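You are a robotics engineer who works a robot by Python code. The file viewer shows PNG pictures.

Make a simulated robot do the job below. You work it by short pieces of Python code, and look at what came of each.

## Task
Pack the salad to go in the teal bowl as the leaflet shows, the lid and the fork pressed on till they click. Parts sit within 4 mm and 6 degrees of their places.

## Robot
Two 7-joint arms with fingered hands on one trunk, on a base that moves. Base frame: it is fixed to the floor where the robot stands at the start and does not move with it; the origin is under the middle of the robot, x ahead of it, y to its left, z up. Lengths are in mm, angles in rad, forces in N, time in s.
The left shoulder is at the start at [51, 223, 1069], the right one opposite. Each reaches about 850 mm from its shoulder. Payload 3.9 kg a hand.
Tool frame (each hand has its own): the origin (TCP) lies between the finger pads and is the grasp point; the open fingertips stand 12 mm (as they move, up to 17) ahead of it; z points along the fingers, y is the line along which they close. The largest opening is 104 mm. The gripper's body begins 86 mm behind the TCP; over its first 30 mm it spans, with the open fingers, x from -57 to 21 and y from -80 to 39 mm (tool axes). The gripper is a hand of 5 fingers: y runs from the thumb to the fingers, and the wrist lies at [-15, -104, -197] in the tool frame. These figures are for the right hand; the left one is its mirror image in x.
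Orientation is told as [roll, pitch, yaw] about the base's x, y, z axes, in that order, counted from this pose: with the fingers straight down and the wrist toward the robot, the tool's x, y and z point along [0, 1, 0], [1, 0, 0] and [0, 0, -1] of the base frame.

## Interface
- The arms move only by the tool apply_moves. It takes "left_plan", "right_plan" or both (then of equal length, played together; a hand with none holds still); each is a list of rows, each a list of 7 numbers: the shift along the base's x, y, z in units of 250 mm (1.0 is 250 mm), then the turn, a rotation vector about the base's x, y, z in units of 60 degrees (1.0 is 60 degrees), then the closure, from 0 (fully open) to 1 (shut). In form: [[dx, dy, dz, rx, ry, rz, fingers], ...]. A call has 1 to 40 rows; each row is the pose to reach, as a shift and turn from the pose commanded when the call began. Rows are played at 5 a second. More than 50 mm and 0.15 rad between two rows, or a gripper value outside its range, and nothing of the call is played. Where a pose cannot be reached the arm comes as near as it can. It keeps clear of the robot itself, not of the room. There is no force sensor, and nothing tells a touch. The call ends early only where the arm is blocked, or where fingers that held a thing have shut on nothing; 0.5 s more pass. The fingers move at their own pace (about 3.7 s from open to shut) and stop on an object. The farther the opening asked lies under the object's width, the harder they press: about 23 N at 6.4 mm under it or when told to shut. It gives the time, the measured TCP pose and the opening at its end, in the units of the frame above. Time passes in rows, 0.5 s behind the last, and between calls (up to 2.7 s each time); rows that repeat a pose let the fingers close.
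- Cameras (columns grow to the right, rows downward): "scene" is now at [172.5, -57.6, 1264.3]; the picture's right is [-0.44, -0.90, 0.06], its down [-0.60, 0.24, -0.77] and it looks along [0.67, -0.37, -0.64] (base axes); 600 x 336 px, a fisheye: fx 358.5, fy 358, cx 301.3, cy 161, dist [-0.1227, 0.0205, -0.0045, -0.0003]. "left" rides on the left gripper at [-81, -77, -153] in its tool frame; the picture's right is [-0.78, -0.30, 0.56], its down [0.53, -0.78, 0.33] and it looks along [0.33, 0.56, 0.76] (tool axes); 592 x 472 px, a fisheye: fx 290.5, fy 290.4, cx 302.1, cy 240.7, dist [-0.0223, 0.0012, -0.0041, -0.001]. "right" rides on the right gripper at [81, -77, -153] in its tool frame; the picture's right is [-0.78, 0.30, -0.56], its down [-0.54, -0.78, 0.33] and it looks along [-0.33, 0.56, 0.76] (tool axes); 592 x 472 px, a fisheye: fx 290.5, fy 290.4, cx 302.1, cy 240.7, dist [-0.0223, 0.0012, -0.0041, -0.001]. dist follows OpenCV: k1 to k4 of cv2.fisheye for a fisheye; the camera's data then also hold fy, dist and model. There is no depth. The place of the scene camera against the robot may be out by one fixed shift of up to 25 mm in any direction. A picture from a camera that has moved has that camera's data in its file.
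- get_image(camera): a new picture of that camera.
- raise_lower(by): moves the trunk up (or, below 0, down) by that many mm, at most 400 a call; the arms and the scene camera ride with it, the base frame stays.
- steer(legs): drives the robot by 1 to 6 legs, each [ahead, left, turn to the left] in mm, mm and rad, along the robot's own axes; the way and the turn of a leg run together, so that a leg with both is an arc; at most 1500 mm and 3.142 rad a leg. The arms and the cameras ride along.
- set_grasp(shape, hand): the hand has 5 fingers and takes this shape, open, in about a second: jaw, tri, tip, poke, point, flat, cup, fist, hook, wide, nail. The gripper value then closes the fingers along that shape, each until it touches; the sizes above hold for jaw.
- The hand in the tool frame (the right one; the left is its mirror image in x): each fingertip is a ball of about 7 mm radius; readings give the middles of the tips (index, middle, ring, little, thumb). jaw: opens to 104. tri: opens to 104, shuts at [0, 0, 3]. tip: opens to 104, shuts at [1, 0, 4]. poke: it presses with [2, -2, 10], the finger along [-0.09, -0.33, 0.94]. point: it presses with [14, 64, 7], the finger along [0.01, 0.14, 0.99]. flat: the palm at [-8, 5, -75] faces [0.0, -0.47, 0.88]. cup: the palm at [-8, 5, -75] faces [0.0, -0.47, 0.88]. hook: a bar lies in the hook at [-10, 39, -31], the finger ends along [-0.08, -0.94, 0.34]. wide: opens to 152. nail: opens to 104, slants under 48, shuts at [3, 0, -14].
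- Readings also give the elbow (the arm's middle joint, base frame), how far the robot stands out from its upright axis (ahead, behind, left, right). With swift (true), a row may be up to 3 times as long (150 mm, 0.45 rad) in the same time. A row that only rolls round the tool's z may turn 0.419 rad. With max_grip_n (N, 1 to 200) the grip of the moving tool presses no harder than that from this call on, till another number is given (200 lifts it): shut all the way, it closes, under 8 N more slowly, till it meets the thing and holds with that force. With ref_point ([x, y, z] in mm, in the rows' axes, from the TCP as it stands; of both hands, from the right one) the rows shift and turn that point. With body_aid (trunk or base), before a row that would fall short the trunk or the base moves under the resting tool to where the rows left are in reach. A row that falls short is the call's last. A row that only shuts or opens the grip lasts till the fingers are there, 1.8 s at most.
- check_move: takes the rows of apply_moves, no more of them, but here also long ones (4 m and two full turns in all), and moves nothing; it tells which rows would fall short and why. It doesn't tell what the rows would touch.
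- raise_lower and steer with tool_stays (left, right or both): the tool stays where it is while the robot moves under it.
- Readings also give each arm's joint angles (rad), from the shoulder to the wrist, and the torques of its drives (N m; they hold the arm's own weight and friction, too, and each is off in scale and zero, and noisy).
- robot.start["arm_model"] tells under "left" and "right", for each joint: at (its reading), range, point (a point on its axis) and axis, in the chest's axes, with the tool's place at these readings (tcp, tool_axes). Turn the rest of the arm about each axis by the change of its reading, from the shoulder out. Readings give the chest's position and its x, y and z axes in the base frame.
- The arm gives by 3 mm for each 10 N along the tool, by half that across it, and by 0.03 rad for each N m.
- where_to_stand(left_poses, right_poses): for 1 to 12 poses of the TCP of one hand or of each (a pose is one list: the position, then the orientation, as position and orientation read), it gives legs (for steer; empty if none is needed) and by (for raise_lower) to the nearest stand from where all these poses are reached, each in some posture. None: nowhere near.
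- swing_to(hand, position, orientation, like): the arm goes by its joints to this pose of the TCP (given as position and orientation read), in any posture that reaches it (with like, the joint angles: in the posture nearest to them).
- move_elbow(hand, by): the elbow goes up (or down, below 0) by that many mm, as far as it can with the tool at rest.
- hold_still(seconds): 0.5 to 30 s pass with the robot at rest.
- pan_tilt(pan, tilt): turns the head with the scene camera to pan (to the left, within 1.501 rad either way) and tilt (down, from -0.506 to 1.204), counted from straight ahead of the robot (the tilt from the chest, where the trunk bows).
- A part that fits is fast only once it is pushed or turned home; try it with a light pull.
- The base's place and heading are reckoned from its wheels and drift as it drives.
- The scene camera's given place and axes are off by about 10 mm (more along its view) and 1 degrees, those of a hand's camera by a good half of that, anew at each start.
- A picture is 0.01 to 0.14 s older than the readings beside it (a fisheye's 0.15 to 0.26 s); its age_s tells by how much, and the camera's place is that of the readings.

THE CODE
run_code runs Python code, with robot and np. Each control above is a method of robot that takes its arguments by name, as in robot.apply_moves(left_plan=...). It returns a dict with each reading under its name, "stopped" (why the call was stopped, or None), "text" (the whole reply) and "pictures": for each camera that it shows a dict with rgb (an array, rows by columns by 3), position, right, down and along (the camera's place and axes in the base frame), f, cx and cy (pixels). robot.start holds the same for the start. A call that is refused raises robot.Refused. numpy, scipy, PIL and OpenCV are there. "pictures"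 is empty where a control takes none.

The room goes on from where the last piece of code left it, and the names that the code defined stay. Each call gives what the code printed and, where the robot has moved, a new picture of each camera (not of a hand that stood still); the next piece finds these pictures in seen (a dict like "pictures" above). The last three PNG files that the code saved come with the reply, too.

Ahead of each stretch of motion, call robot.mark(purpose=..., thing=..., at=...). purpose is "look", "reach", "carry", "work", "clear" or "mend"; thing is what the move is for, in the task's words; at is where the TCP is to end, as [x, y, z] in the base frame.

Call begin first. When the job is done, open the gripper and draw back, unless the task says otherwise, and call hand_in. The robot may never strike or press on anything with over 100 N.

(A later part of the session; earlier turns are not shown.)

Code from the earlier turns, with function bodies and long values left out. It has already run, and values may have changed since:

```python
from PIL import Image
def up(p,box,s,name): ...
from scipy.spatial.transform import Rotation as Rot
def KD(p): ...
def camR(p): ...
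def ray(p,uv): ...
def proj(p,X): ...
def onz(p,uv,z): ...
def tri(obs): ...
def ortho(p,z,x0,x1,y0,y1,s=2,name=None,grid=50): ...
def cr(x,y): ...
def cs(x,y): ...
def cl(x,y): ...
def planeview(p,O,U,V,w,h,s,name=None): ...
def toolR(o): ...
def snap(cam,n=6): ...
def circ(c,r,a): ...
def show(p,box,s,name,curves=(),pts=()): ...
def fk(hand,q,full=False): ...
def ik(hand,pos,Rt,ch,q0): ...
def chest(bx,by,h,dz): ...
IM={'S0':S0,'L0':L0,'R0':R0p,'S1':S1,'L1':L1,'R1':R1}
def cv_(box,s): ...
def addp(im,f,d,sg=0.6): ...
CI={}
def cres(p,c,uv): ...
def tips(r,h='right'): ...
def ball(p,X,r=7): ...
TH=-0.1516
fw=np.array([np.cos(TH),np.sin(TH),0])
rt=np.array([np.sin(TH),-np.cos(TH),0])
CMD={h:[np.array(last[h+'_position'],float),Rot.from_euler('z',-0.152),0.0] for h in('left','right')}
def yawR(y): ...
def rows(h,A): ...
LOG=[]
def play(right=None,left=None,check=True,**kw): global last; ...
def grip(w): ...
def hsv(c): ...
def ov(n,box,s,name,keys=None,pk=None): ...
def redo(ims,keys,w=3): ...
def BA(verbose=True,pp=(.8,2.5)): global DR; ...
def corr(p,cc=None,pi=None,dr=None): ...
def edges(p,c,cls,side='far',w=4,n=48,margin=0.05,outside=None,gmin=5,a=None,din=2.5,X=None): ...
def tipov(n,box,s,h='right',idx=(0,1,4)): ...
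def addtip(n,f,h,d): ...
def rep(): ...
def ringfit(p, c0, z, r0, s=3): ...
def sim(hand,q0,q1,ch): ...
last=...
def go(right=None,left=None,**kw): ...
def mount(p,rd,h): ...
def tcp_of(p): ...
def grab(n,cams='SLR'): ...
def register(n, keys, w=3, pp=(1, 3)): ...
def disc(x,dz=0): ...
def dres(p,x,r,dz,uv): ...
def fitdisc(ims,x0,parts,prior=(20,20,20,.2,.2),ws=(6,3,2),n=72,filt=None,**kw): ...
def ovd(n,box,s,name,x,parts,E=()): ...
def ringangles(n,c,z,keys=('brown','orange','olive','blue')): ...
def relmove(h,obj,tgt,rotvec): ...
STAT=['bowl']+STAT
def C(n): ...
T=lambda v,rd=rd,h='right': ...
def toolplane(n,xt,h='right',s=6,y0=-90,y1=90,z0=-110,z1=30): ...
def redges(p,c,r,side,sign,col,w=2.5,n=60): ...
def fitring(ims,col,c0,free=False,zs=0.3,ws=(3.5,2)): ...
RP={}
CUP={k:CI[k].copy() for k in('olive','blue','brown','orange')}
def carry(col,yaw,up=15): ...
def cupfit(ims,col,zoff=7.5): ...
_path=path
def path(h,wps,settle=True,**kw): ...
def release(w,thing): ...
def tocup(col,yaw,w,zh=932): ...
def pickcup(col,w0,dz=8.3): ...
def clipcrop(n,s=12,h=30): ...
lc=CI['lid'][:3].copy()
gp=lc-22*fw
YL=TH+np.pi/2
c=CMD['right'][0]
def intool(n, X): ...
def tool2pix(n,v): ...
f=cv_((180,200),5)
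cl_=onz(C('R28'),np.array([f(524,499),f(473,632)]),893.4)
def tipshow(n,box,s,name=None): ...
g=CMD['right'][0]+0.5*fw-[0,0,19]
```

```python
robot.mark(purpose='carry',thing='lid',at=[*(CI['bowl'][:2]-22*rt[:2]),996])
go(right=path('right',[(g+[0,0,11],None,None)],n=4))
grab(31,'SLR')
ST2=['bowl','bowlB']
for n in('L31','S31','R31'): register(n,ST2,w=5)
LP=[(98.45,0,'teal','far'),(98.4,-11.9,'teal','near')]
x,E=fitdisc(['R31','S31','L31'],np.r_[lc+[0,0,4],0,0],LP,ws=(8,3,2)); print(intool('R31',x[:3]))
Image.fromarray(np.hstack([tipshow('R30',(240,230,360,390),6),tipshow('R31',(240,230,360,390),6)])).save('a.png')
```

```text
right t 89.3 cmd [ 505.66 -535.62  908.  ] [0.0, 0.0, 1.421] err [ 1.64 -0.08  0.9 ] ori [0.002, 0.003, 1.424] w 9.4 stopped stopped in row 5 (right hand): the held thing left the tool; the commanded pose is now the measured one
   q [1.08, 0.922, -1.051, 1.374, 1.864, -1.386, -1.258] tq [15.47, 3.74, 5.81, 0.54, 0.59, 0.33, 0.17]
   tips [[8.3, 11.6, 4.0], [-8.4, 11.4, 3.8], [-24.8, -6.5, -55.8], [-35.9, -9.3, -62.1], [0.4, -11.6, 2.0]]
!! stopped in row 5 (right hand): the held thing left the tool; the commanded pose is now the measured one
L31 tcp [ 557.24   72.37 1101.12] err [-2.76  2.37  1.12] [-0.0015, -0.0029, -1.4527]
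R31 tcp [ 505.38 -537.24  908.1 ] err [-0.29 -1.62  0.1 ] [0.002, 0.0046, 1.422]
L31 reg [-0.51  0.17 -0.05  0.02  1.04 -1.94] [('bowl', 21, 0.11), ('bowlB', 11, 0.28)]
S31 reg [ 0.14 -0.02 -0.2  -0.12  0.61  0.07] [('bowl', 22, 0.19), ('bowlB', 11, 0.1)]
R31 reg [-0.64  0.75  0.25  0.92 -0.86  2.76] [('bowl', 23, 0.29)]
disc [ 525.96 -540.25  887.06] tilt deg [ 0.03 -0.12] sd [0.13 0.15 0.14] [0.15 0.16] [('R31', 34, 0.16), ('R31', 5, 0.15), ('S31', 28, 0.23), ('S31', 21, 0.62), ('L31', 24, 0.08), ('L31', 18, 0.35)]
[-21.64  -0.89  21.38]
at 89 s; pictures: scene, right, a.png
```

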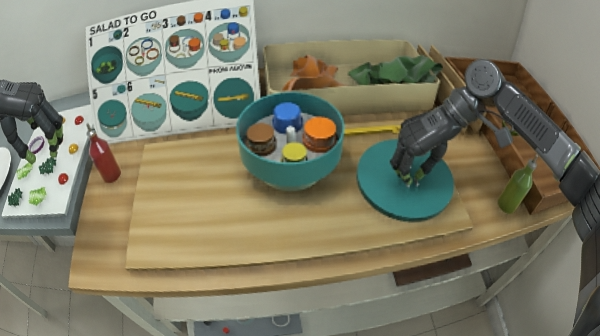

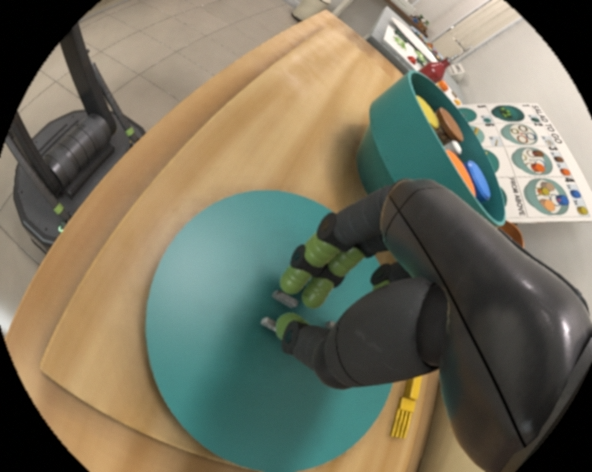

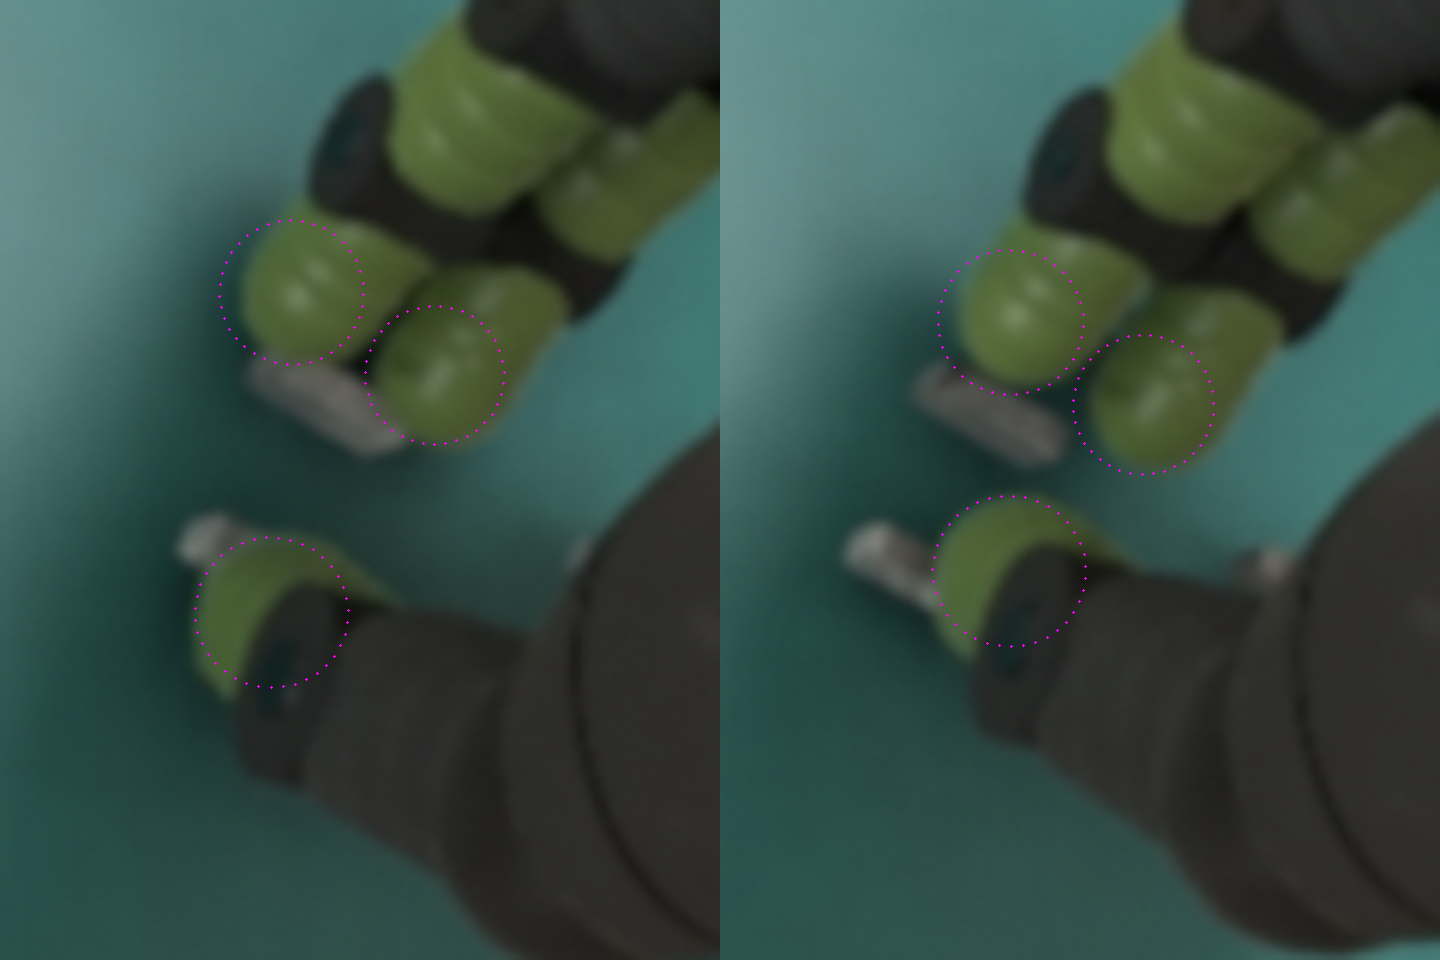

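```python
for k in('lid','lidB'): CI[k][:2]=x[:2]+[0.4,0.5]
robot.mark(purpose='mend',thing='lid',at=[505,-536,885])
go(right=_path('right',[(CMD['right'][0]+[0,0,8],None,grip(16))],n=1))
r=robot.set_grasp(shape='nail',hand='right'); print(r['right_fingertips'],r['right_gripper_width']); CMD['right'][2]=0
A=_path('right',[(CMD['right'][0],None,grip(33))],n=1)
go(right=np.vstack([A,A,A,A]))
grab(32,'SLR')
for n in('L32','S32','R32'): register(n,STAT,w=5)
print(intool('R32',CI['lid'][:3]))
tipshow('R32',(230,190,420,420),5,'a.png'); Image.fromarray(toolplane('S32',3)).save('b.png')
```

```text
right t 89.9 cmd [ 505.66 -535.62  916.  ] [0.0, 0.0, 1.421] err [0.74 1.12 0.8 ] ori [0.0, 0.003, 1.424] w 15.0 stopped None
   q [1.093, 0.925, -1.045, 1.382, 1.866, -1.396, -1.244] tq [15.54, 4.41, 5.76, 0.5, 0.64, 0.19, 0.23]
   tips [[8.0, 13.9, 4.5], [-10.2, 14.7, 4.9], [-24.3, -6.6, -55.1], [-37.3, -7.3, -61.5], [0.1, -16.5, 2.5]]
[[0.5, 55.4, 3.4], [-8.8, -3.5, -45.4], [-24.3, -6.6, -55.1], [-37.3, -7.3, -61.5], [-0.2, -58.6, 2.0]] 94.5
right t 93.9 cmd [ 505.66 -535.62  916.  ] [0.0, 0.0, 1.421] err [0.64 1.02 0.5 ] ori [0.002, 0.003, 1.424] w 32.9 stopped None
   q [1.093, 0.925, -1.045, 1.382, 1.866, -1.396, -1.244] tq [15.28, 3.71, 5.81, 0.65, 0.55, 0.44, 0.23]
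   tips [[1.7, 23.9, -14.3], [-9.4, -3.9, -47.2], [-24.3, -6.6, -55.1], [-36.1, -7.6, -62.0], [2.8, -24.1, -14.3]]
L32 tcp [ 557.24   72.37 1101.02] err [-2.76  2.37  1.02] [-0.0015, -0.0029, -1.4526]
R32 tcp [ 505.45 -537.11  915.94] err [-0.21 -1.49 -0.06] [0.0015, 0.0033, 1.4225]
L32 reg [-0.56  0.14 -0.12 -0.29  1.38 -1.69] [('bowl', 21, 0.13), ('bowlB', 11, 0.2), ('lid', 15, 0.18), ('lidB', 13, 0.29)]
S32 reg [ 0.21 -0.03 -0.13 -1.25  0.84  1.14] [('bowl', 22, 0.15), ('bowlB', 11, 0.08), ('lid', 20, 0.09), ('lidB', 15, 0.45)]
R32 reg [ 0.06  1.91  0.04  1.04 -1.2   2.69] [('bowl', 19, 0.29), ('bowlB', 4, 0.6), ('lid', 20, 0.12)]
[-21.33  -1.76  28.82]
at 94 s; pictures: scene, right, a.png, b.png
```

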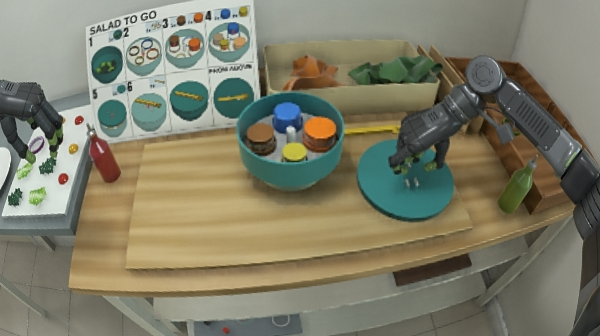

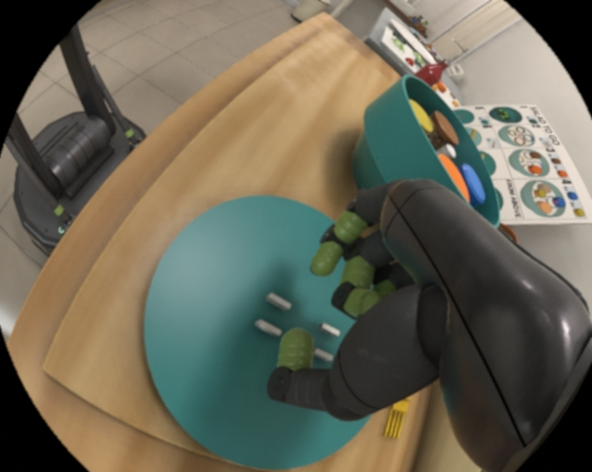

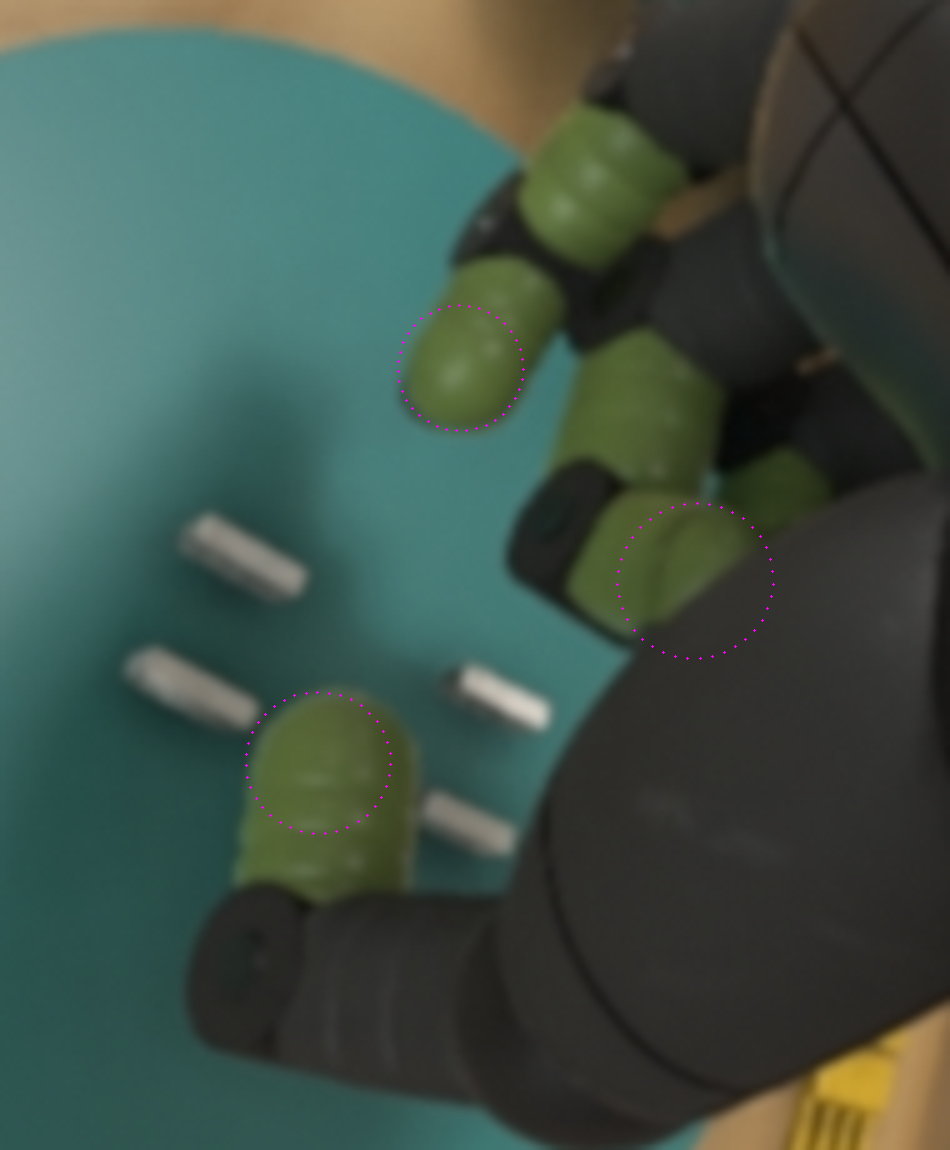

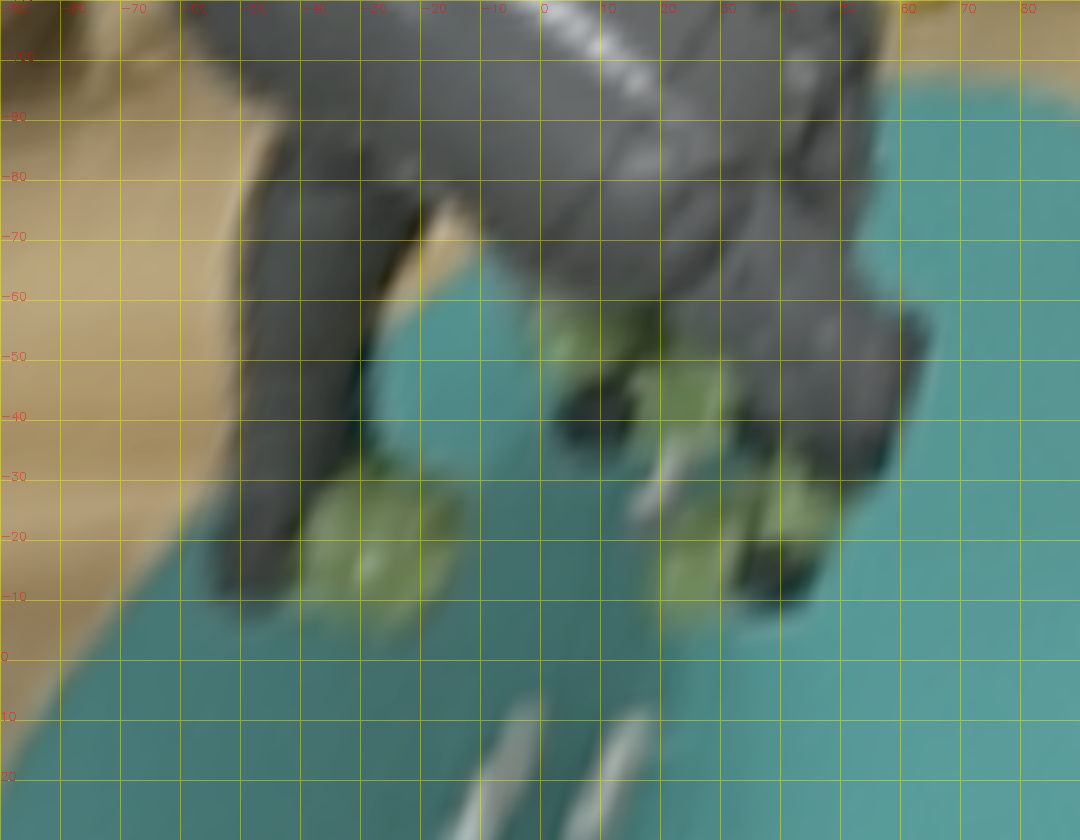

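```python
Rt=toolR([0,0,YL]); g=CMD['right'][0]+Rt@[-3.6,-1.5,0]; g[2]=878.3
robot.mark(purpose='reach',thing='lid',at=g.tolist())
go(right=path('right',[(g+[0,0,18],None,None),(g,None,None)],n=5,blend=0))
grab(33,'R'); register('R33',STAT,w=5); print('lid in tool',intool('R33',CI['lid'][:3]))
go(right=_path('right',[(g,None,1)],n=1),max_grip_n=12)
grab(34,'R'); register('R34',STAT,w=5); print('lid in tool',intool('R34',CI['lid'][:3]))
Image.fromarray(np.hstack([tipshow('R33',(255,220,375,400),6),tipshow('R34',(255,220,375,400),6)])).save('a.png')
```

```text
right t 95.3 cmd [ 508.99 -537.65  878.3 ] [0.0, 0.0, 1.421] err [ 0.51 -0.65  0.8 ] ori [0.002, 0.003, 1.424] w 33.1 stopped None
   q [1.037, 0.89, -1.051, 1.316, 1.845, -1.356, -1.314] tq [14.2, 4.15, 5.37, 0.34, 0.46, 0.26, 0.11]
   tips [[1.7, 23.9, -14.3], [-9.4, -3.9, -47.2], [-24.3, -6.6, -55.1], [-36.1, -7.6, -62.0], [2.8, -24.1, -14.3]]
R33 tcp [ 508.82 -538.9   878.67] err [-0.17 -1.26  0.37] [0.0009, 0.0023, 1.4233]
R33 reg [ 0.07  2.01  1.59  0.67 -2.91  0.37] [('bowl', 23, 0.16), ('lid', 19, 0.11)]
lid in tool [-17.36  -0.44  -6.74]
right t 96.8 cmd [ 508.99 -537.65  878.3 ] [0.0, 0.0, 1.421] err [ 0.61 -0.55  1.1 ] ori [0.002, 0.005, 1.424] w 18.1 stopped None
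   q [1.037, 0.892, -1.051, 1.318, 1.845, -1.356, -1.312] tq [14.79, 4.49, 4.66, 0.6, 0.41, -0.27, 0.21]
   tips [[2.6, 16.2, -14.2], [-8.5, -4.2, -51.7], [-25.2, -7.7, -59.8], [-36.2, -5.7, -65.8], [3.2, -17.6, -15.0]]
R34 tcp [ 508.92 -538.74  878.93] err [-0.07 -1.09  0.63] [0.0003, 0.0034, 1.4226]
R34 reg [ 0.16  2.03  0.26  1.24 -2.17  0.67] [('bowl', 24, 0.19), ('lid', 19, 0.11)]
lid in tool [-17.32  -0.73  -7.85]
at 97 s; pictures: scene, right, a.png
```

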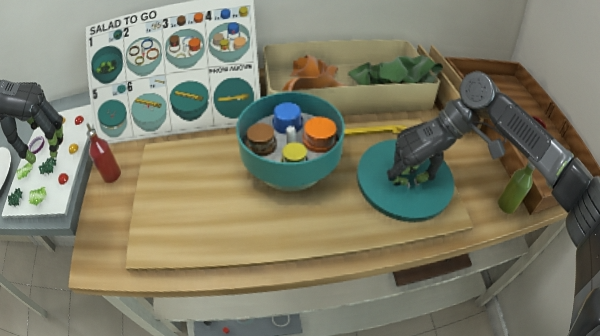

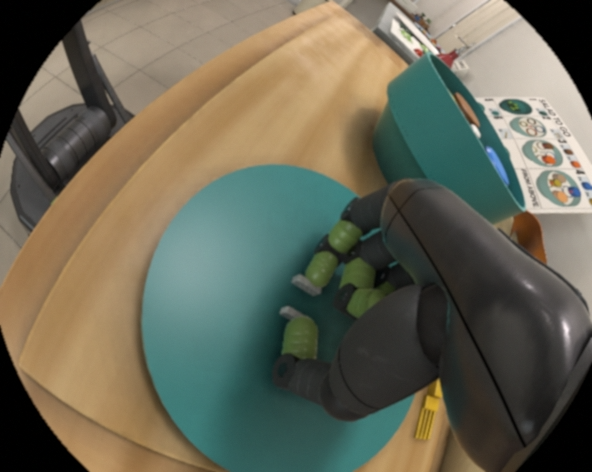

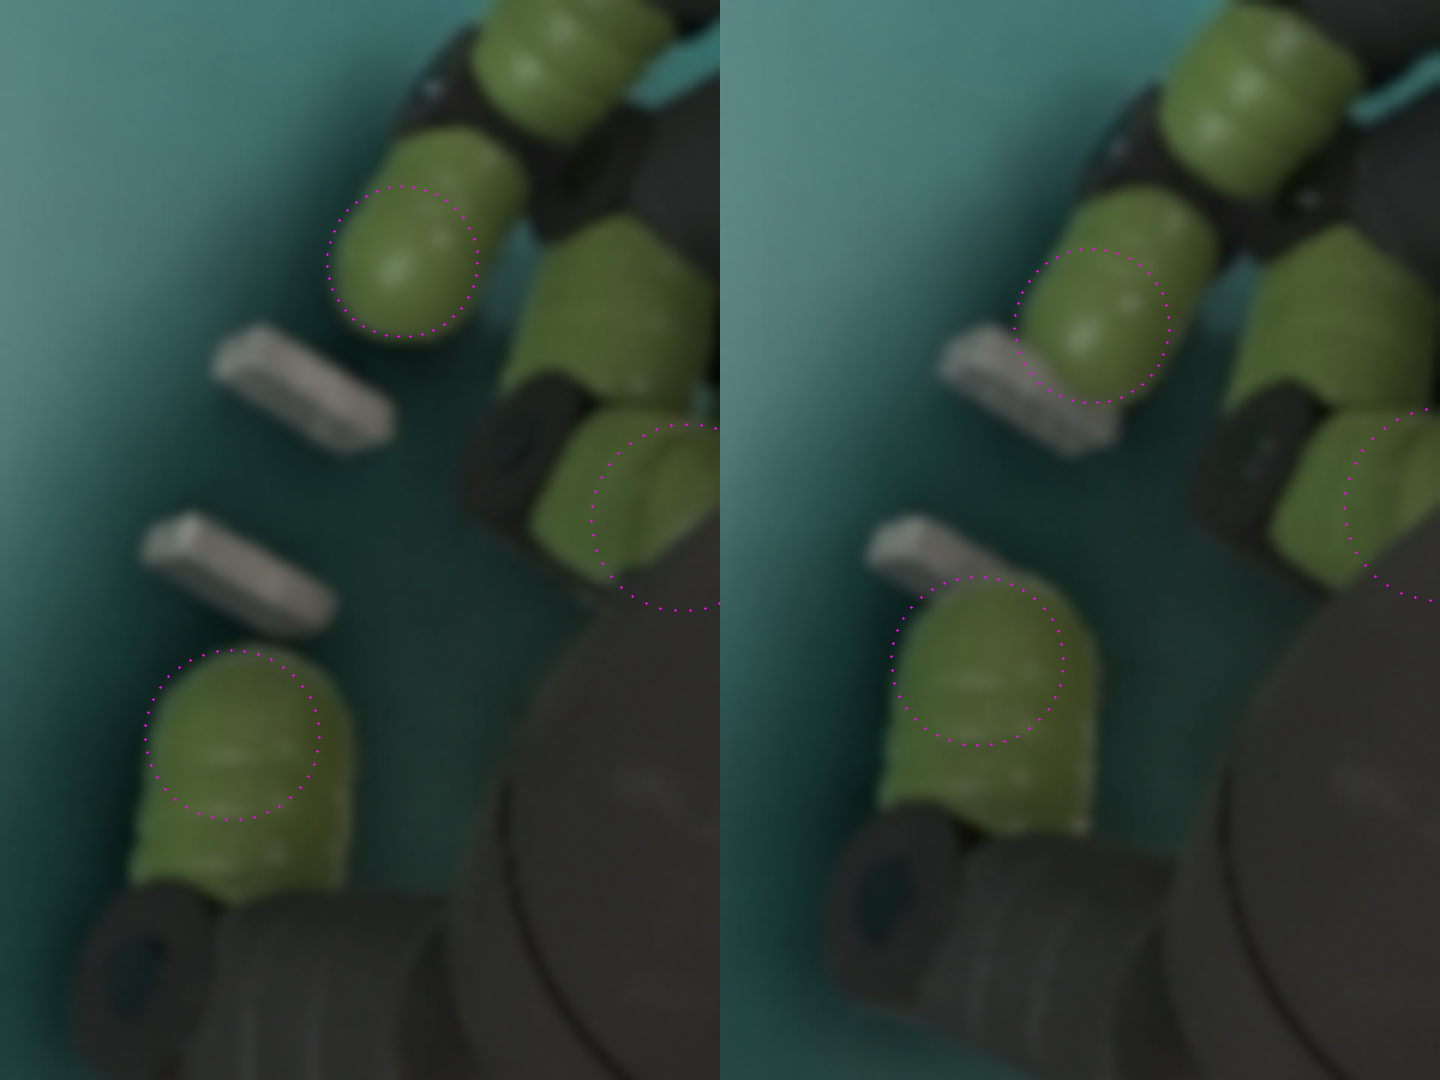

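```python
robot.mark(purpose='carry',thing='lid',at=[*(CI['bowl'][:2]-17*rt[:2]),976])
go(right=path('right',[(g+[0,0,12],None,None)],n=4))
grab(35,'SLR')
for n in('L35','S35','R35'): register(n,ST2,w=5)
x,E=fitdisc(['R35','S35','L35'],np.r_[CI['lid'][:3]+[0,0,5],0,0],LP,ws=(12,6,3,2)); print(intool('R35',x[:3]))
Image.fromarray(np.hstack([tipshow('R34',(255,220,375,400),6),tipshow('R35',(255,220,375,400),6)])).save('a.png')
```

```text
right t 98.0 cmd [ 508.99 -537.65  890.3 ] [0.0, 0.0, 1.421] err [2.11 1.65 0.1 ] ori [0.002, 0.003, 1.424] w 17.2 stopped None
   q [1.052, 0.897, -1.042, 1.333, 1.847, -1.374, -1.29] tq [16.29, 4.15, 6.17, 0.29, 0.75, 0.26, 0.14]
   tips [[3.2, 15.6, -12.5], [-8.8, -1.6, -58.5], [-24.7, -5.2, -65.3], [-37.5, -5.5, -71.2], [3.2, -17.6, -15.0]]
L35 tcp [ 557.34   72.39 1101.01] err [-2.66  2.39  1.01] [-0.0015, -0.0029, -1.4525]
R35 tcp [ 507.92 -538.99  891.27] err [-1.08 -1.34  0.97] [0.0026, 0.0044, 1.4233]
L35 reg [-0.47  0.14 -0.02 -0.14  0.8  -1.8 ] [('bowl', 20, 0.16), ('bowlB', 11, 0.15)]
S35 reg [ 0.11 -0.01 -0.19 -0.06  0.62  0.08] [('bowl', 22, 0.19), ('bowlB', 11, 0.09)]
R35 reg [-0.09  0.27 -0.19  0.18 -0.69  0.69] [('bowl', 23, 0.25)]
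disc [ 525.59 -539.74  897.37] tilt deg [ 0.29 -0.02] sd [0.19 0.2  0.13] [0.16 0.17] [('R35', 25, 0.12), ('S35', 26, 0.19), ('S35', 26, 0.13), ('L35', 23, 0.1), ('L35', 19, 0.28)]
[-17.66   1.48  -6.26]
at 98 s; pictures: scene, right, a.png
```

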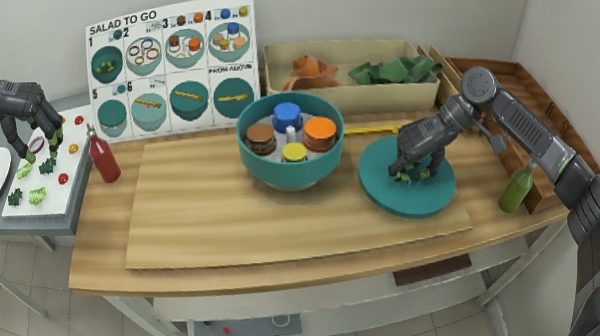

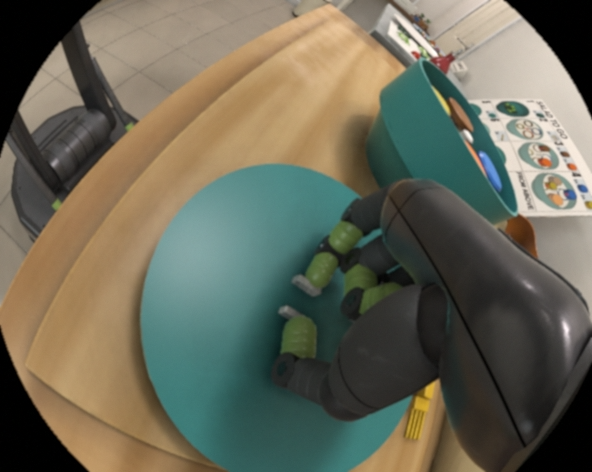

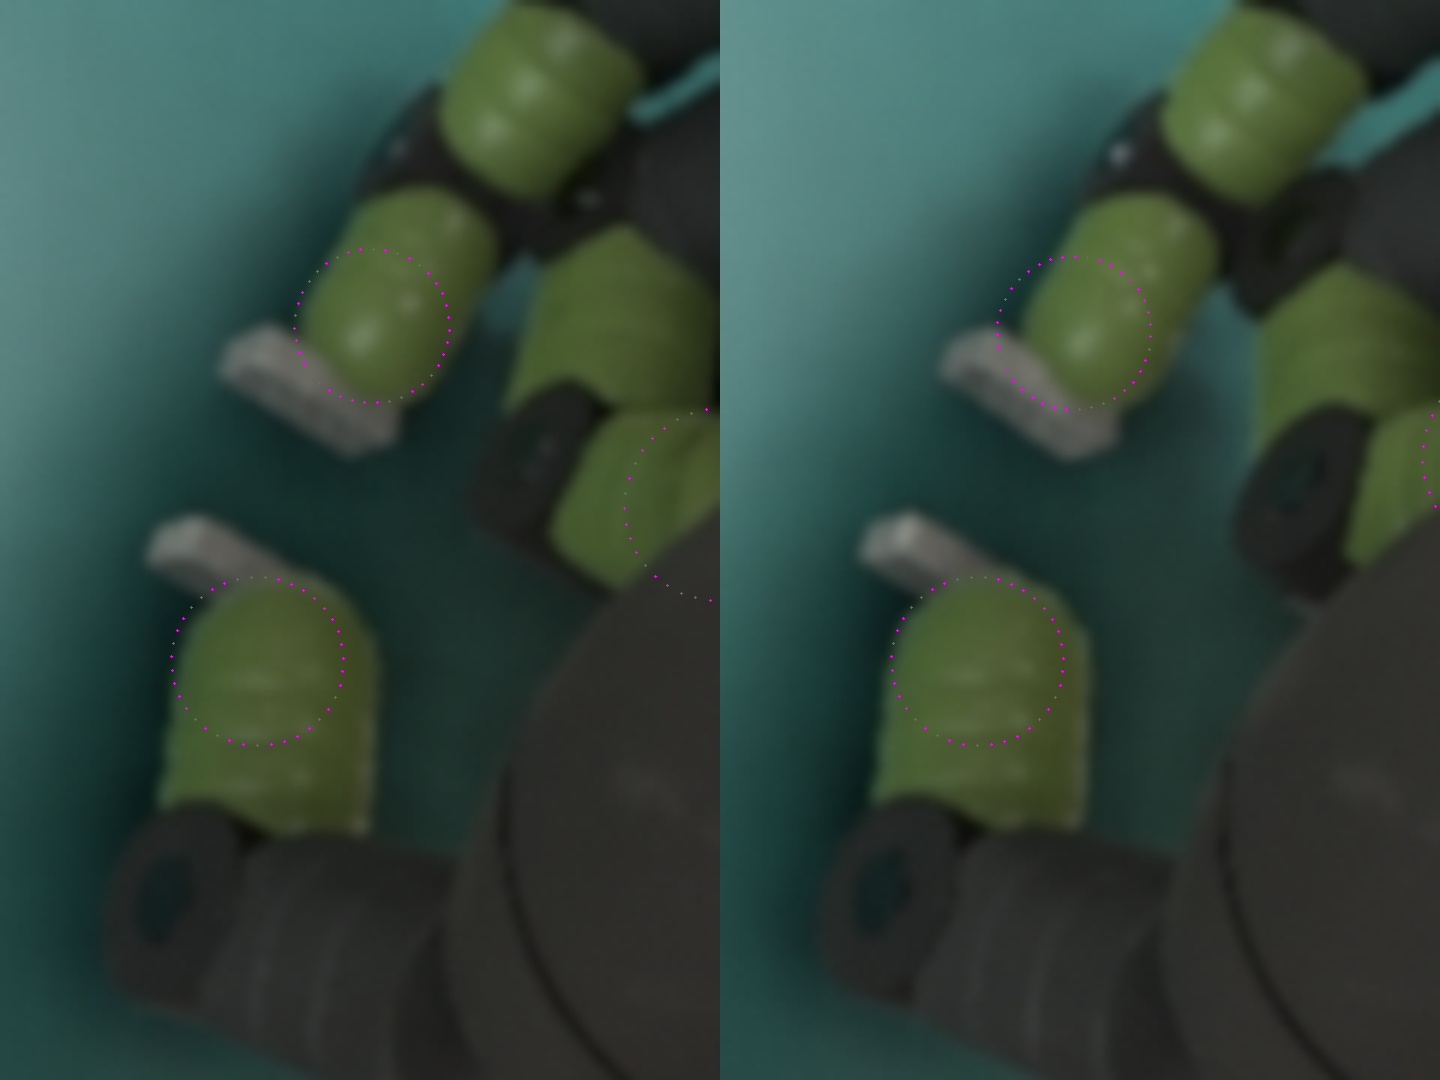

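```python
off=np.array([-17.6,0,-6.5]); bc=CI['bowl'][:2]
l0=CMD['right'][0]+toolR([0,0,YL])@off
def tcp_for(l,y): return np.array(l)-toolR([0,0,y])@off
wps=[]
for u in np.linspace(0,1,5)[1:]:
    y=YL-0.55*u; wps.append((tcp_for([l0[0],l0[1],l0[2]+(1020-l0[2])*u],y),y,None))
for u in np.linspace(0,1,7)[1:]:
    y=YL-0.55+(TH-YL+0.55)*u; wps.append((tcp_for([*(l0[:2]+(bc-l0[:2])*u),1020-4*u],y),y,None))
wps.append((tcp_for([*bc,1000],TH),TH,None))
A=path('right',wps,v=23,w=0.105,blend=22); print(len(A))
robot.mark(purpose='carry',thing='lid',at=tcp_for([*bc,983],TH).tolist())
go(right=A)
grab(36,'SLR')
for n in('L36','S36','R36'): register(n,['bowlB'],w=4)
for ims in(['R36'],['S36','L36'],['R36','S36','L36']): x,E=fitdisc(ims,np.r_[bc,1000,0,0],LP,ws=(8,3,2))
print(intool('R36',x[:3]),x[:2]-bc)
Image.fromarray(np.hstack([tipshow('R35',(255,220,375,400),6),tipshow('R36',(255,220,375,400),6)])).save('a.png')
Image.fromarray(np.hstack([ovd('S36',(220,60,360,200),5,None,x,LP,E),ovd('L36',(200,50,340,190),5,None,x,LP,E)])).save('b.png')
```

```text
20
right t 102.3 cmd [ 628.18 -318.89  993.5 ] [0.0, 0.0, -0.152] err [0.22 0.49 1.7 ] ori [0.0, 0.005, -0.142] w 17.2 stopped None
   q [1.361, 0.37, -1.264, 1.567, 0.773, -1.492, 1.093] tq [19.0, -0.4, 6.06, 0.63, -0.88, 0.49, 0.21]
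   tips [[3.2, 15.6, -12.5], [-8.8, -1.6, -58.5], [-24.7, -3.8, -64.3], [-37.5, -5.5, -71.2], [2.2, -17.9, -14.9]]
L36 tcp [ 558.03   71.7  1101.47] err [-1.97  1.7   1.47] [0.0005, -0.0029, -1.4528]
R36 tcp [ 628.3  -317.47  994.5 ] err [0.12 1.42 1.  ] [0.0007, 0.006, -0.1444]
L36 reg [-0.52  0.2  -0.29  1.79  1.67 -1.93] [('bowlB', 9, 0.15)]
S36 reg [-0.06 -0.02 -0.02 -0.08  0.34 -0.14] [('bowlB', 8, 0.1)]
R36 reg [0. 0. 0. 0. 0. 0.] []
disc [ 625.01 -334.85 1001.39] tilt deg [ 0.81 -1.12] sd [0.16 0.13 0.2 ] [0.31 0.19] [('R36', 29, 0.1), ('R36', 3, 0.47)]
disc [ 625.71 -334.7  1001.42] tilt deg [ 0.45 -1.06] sd [0.36 0.35 0.43] [0.38 0.27] [('S36', 23, 0.12), ('S36', 7, 0.49), ('L36', 24, 0.14), ('L36', 5, 0.24)]
disc [ 625.13 -334.78 1001.32] tilt deg [ 0.55 -1.18] sd [0.17 0.11 0.17] [0.23 0.15] [('R36', 29, 0.1), ('R36', 2, 0.55), ('S36', 23, 0.11), ('S36', 7, 0.6), ('L36', 24, 0.21), ('L36', 5, 0.52)]
[-17.58  -0.69  -6.83] [-0.39  1.51]
at 102 s; pictures: scene, right, a.png, b.png
```

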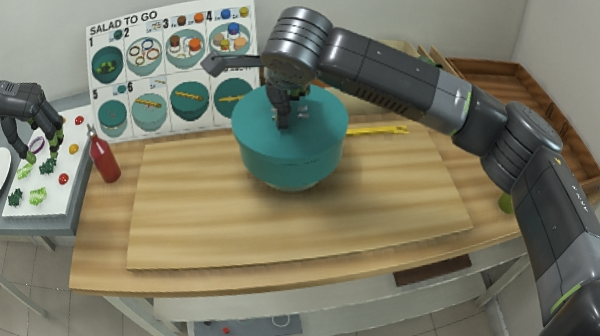

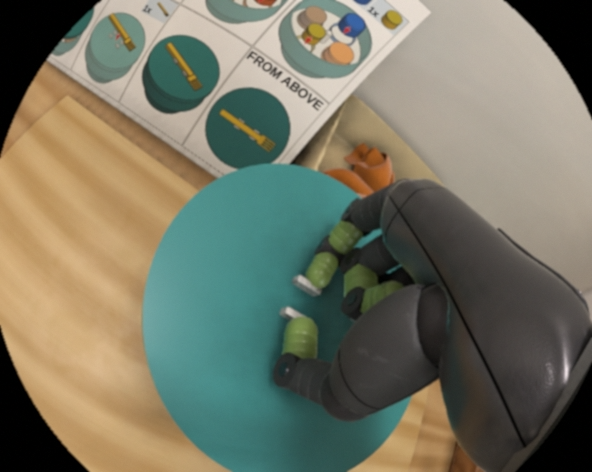

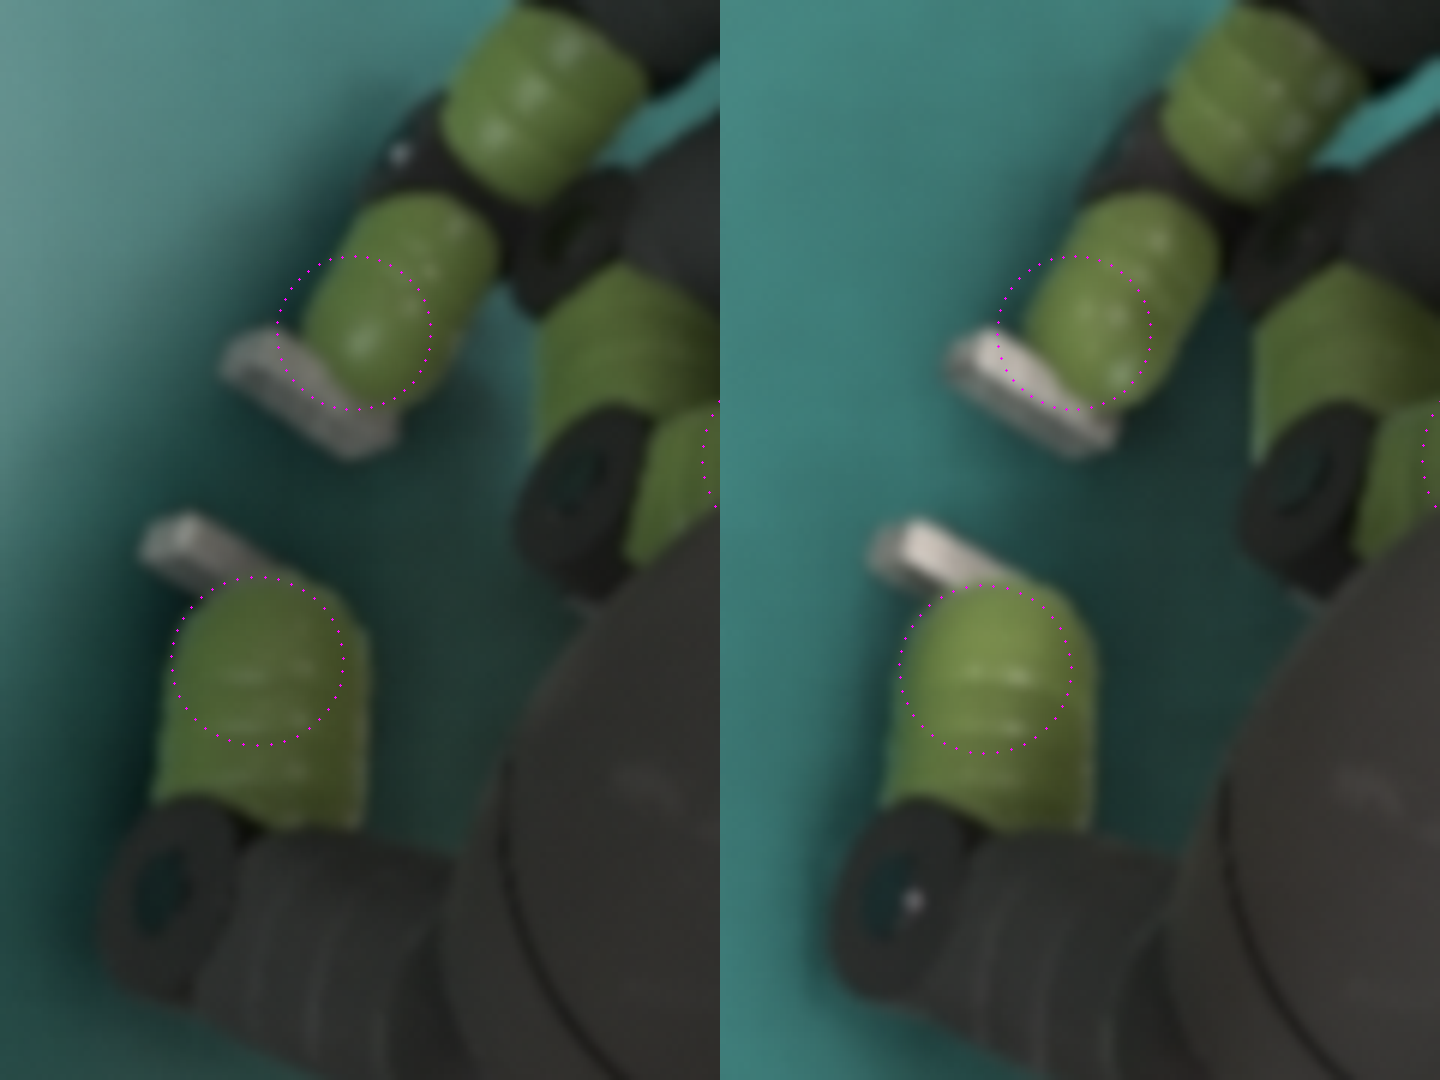

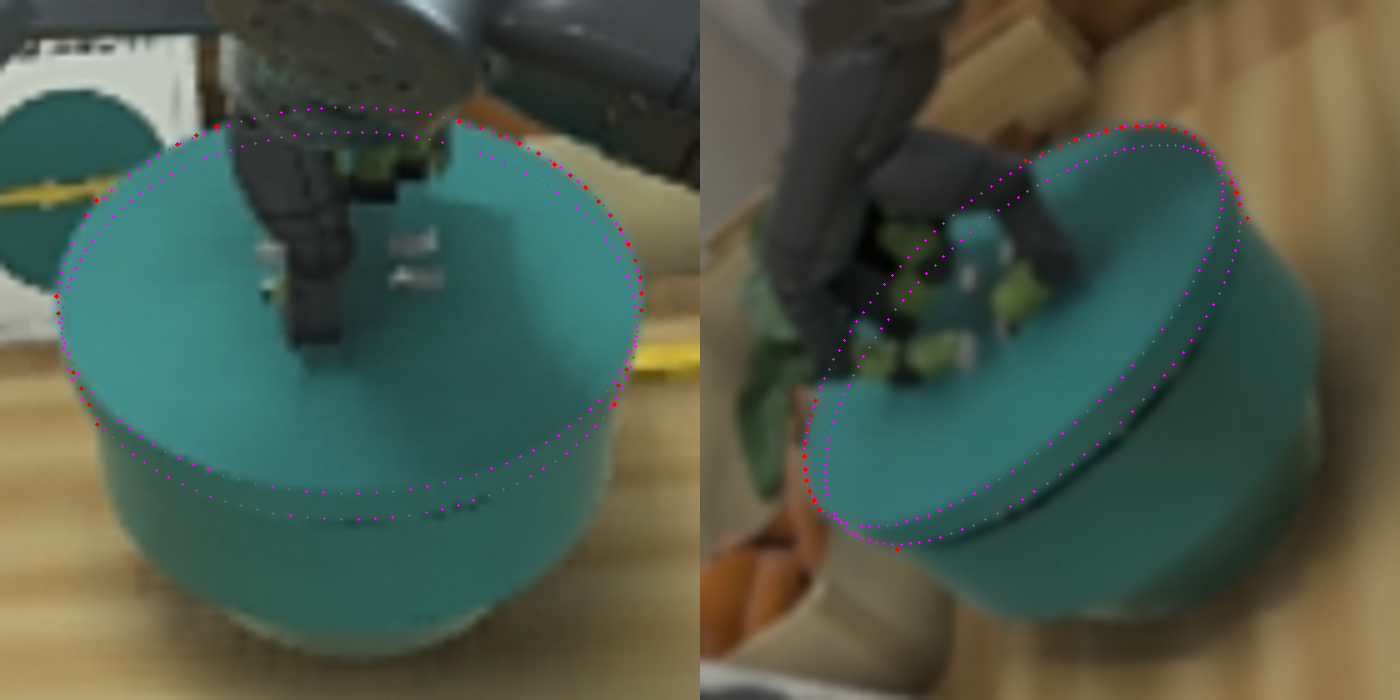

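```python
wp=relmove('right',x[:3]-[0,0,0.7],[bc[0],bc[1]-0.1,995],np.radians([-0.55,1.1,-0.3]))
A=path('right',[wp,(wp[0]-[0,0,7],None,None)],n=4,blend=0,ease=False)
go(right=A)
def lidmeas(i,z,w=(6,3,2)):
    grab(i,'SLR'); ims=[c+str(i) for c in 'RSL']
    for n in ims[1:]: register(n,['bowlB'],w=4)
    fitdisc(ims[:1],np.r_[bc,z,0,0],LP,ws=w); x,E=fitdisc(ims[1:],np.r_[bc,z,0,0],LP,ws=w)
    print('to bowl',x[:2]-bc)
    Image.fromarray(np.hstack([ovd(ims[1],(220,60,360,200),5,None,x,LP,E),ovd(ims[2],(200,50,340,190),5,None,x,LP,E)])).save('b.png')
    return x
x=lidmeas(37,988)
```

```text
right t 103.7 cmd [ 628.52 -320.58  980.67] [-0.012, 0.017, -0.157] err [0.78 1.28 0.13] ori [-0.009, 0.017, -0.151] w 17.2 stopped None
   q [1.344, 0.365, -1.274, 1.552, 0.759, -1.484, 1.094] tq [18.97, -0.29, 6.01, 0.34, -0.9, 0.61, 0.2]
   tips [[3.2, 15.6, -12.5], [-8.8, -1.6, -58.5], [-24.7, -3.8, -64.3], [-37.5, -5.5, -71.2], [2.2, -17.9, -14.9]]
L37 tcp [ 558.11   71.82 1101.36] err [-1.89  1.82  1.36] [0.0002, -0.0029, -1.4525]
R37 tcp [ 627.95 -317.82  981.05] err [-0.57  2.76  0.38] [-0.0086, 0.0168, -0.1525]
S37 reg [-0.04  0.01 -0.01  0.02  0.22  0.  ] [('bowlB', 8, 0.1)]
L37 reg [-0.53  0.17 -0.23  1.57  1.63 -1.98] [('bowlB', 11, 0.22)]
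disc [ 624.59 -335.13  988.11] tilt deg [ 0.42 -0.41] sd [0.16 0.12 0.19] [0.29 0.19] [('R37', 32, 0.11), ('R37', 3, 0.56)]
disc [ 625.79 -335.86  988.35] tilt deg [ 0.43 -0.62] sd [0.35 0.33 0.43] [0.39 0.29] [('S37', 22, 0.19), ('S37', 6, 0.42), ('L37', 25, 0.14), ('L37', 6, 0.19)]
to bowl [0.26 0.42]
at 104 s; pictures: scene, right, b.png
```

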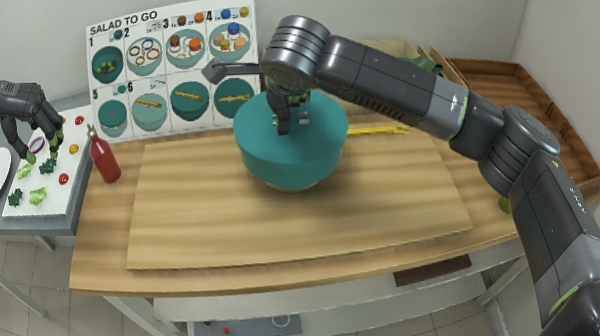

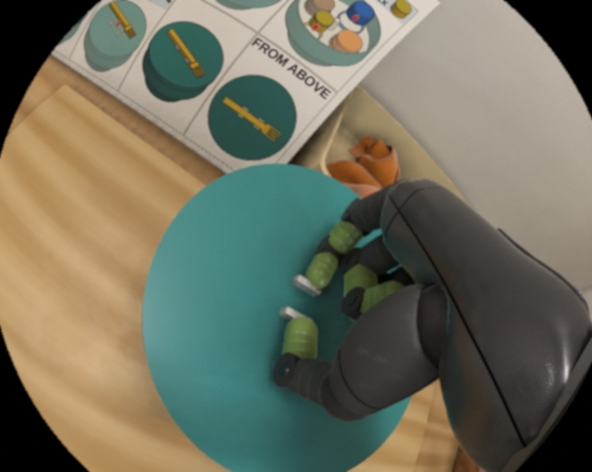

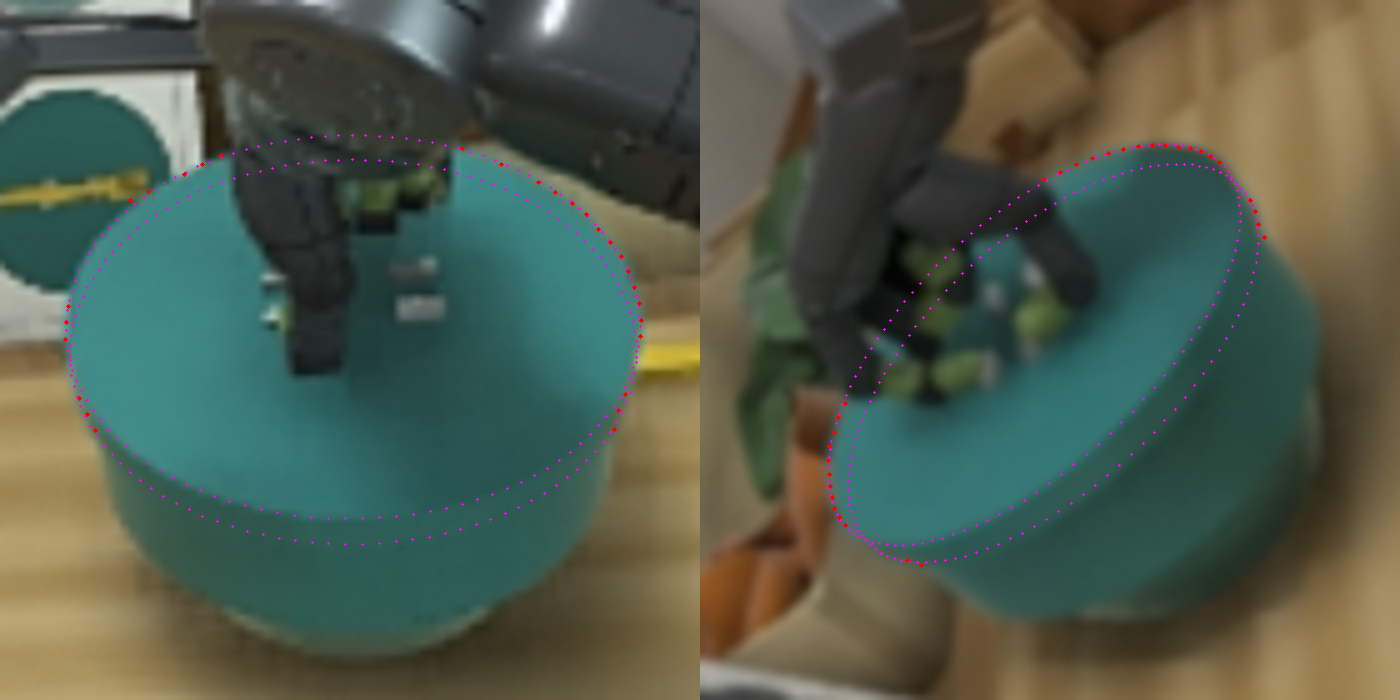

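```python
def jac(r,h='right'):
    q=np.array(r[h+'_joint angles']); M=np.array(r['chest axes']).T; p0=fk(h,q)[0]
    return np.stack([M@(fk(h,q+1e-5*np.eye(7)[i])[0]-p0)/1e-5 for i in range(7)],1)/1000
def force(r,t0,h='right'):
    J=jac(r,h); dt=np.array(r[h+'_joint torques'])-t0; W=1/np.array([.5,.4,.3,.3,.1,.1,.05])
    return -np.linalg.lstsq(J.T*W[:,None],dt*W,rcond=None)[0]
T0=np.mean([LOG[-1][0]['right_joint torques'],LOG[-2][0]['right_joint torques']],0)
pl=CMD['right'][0]+[0,-0.3,0]
go(right=path('right',[(pl-[0,0,8],Rot.from_rotvec(np.radians([-.3,.4,0]))*CMD['right'][1],None)],n=3,ease=False))
print('F',force(last,T0)); x=lidmeas(38,984)
```

```text
right t 104.6 cmd [ 628.52 -320.88  972.67] [-0.019, 0.024, -0.157] err [0.38 0.08 2.93] ori [-0.016, 0.022, -0.152] w 17.3 stopped None
   q [1.339, 0.358, -1.278, 1.536, 0.757, -1.482, 1.087] tq [15.84, -0.3, 4.29, 0.06, -0.25, 0.41, 0.12]
   tips [[3.2, 15.6, -12.5], [-8.8, -1.6, -58.5], [-24.7, -3.8, -64.3], [-37.5, -5.5, -71.2], [2.2, -17.9, -14.9]]
F [ 0.31 -0.65  5.39]
L38 tcp [ 556.72   73.63 1101.5 ] err [-3.28  3.63  1.5 ] [-0.0001, -0.0026, -1.4529]
R38 tcp [ 630.37 -319.2   977.43] err [1.85 1.68 4.76] [-0.0145, 0.0223, -0.1528]
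S38 reg [-0.04  0.   -0.02  0.    0.26 -0.03] [('bowlB', 8, 0.15)]
L38 reg [-0.33 -0.04  0.12 -0.35  0.82 -1.46] [('bowlB', 12, 0.15)]
disc [ 627.14 -336.58  984.5 ] tilt deg [ 0.04 -0.36] sd [0.15 0.12 0.19] [0.29 0.18] [('R38', 32, 0.09), ('R38', 2, 0.54)]
disc [ 626.48 -336.21  984.68] tilt deg [ 0.2  -0.26] sd [0.38 0.35 0.43] [0.44 0.33] [('S38', 20, 0.16), ('S38', 6, 0.53), ('L38', 24, 0.1), ('L38', 6, 0.4)]
to bowl [0.95 0.08]
at 105 s; pictures: scene, right, b.png
```

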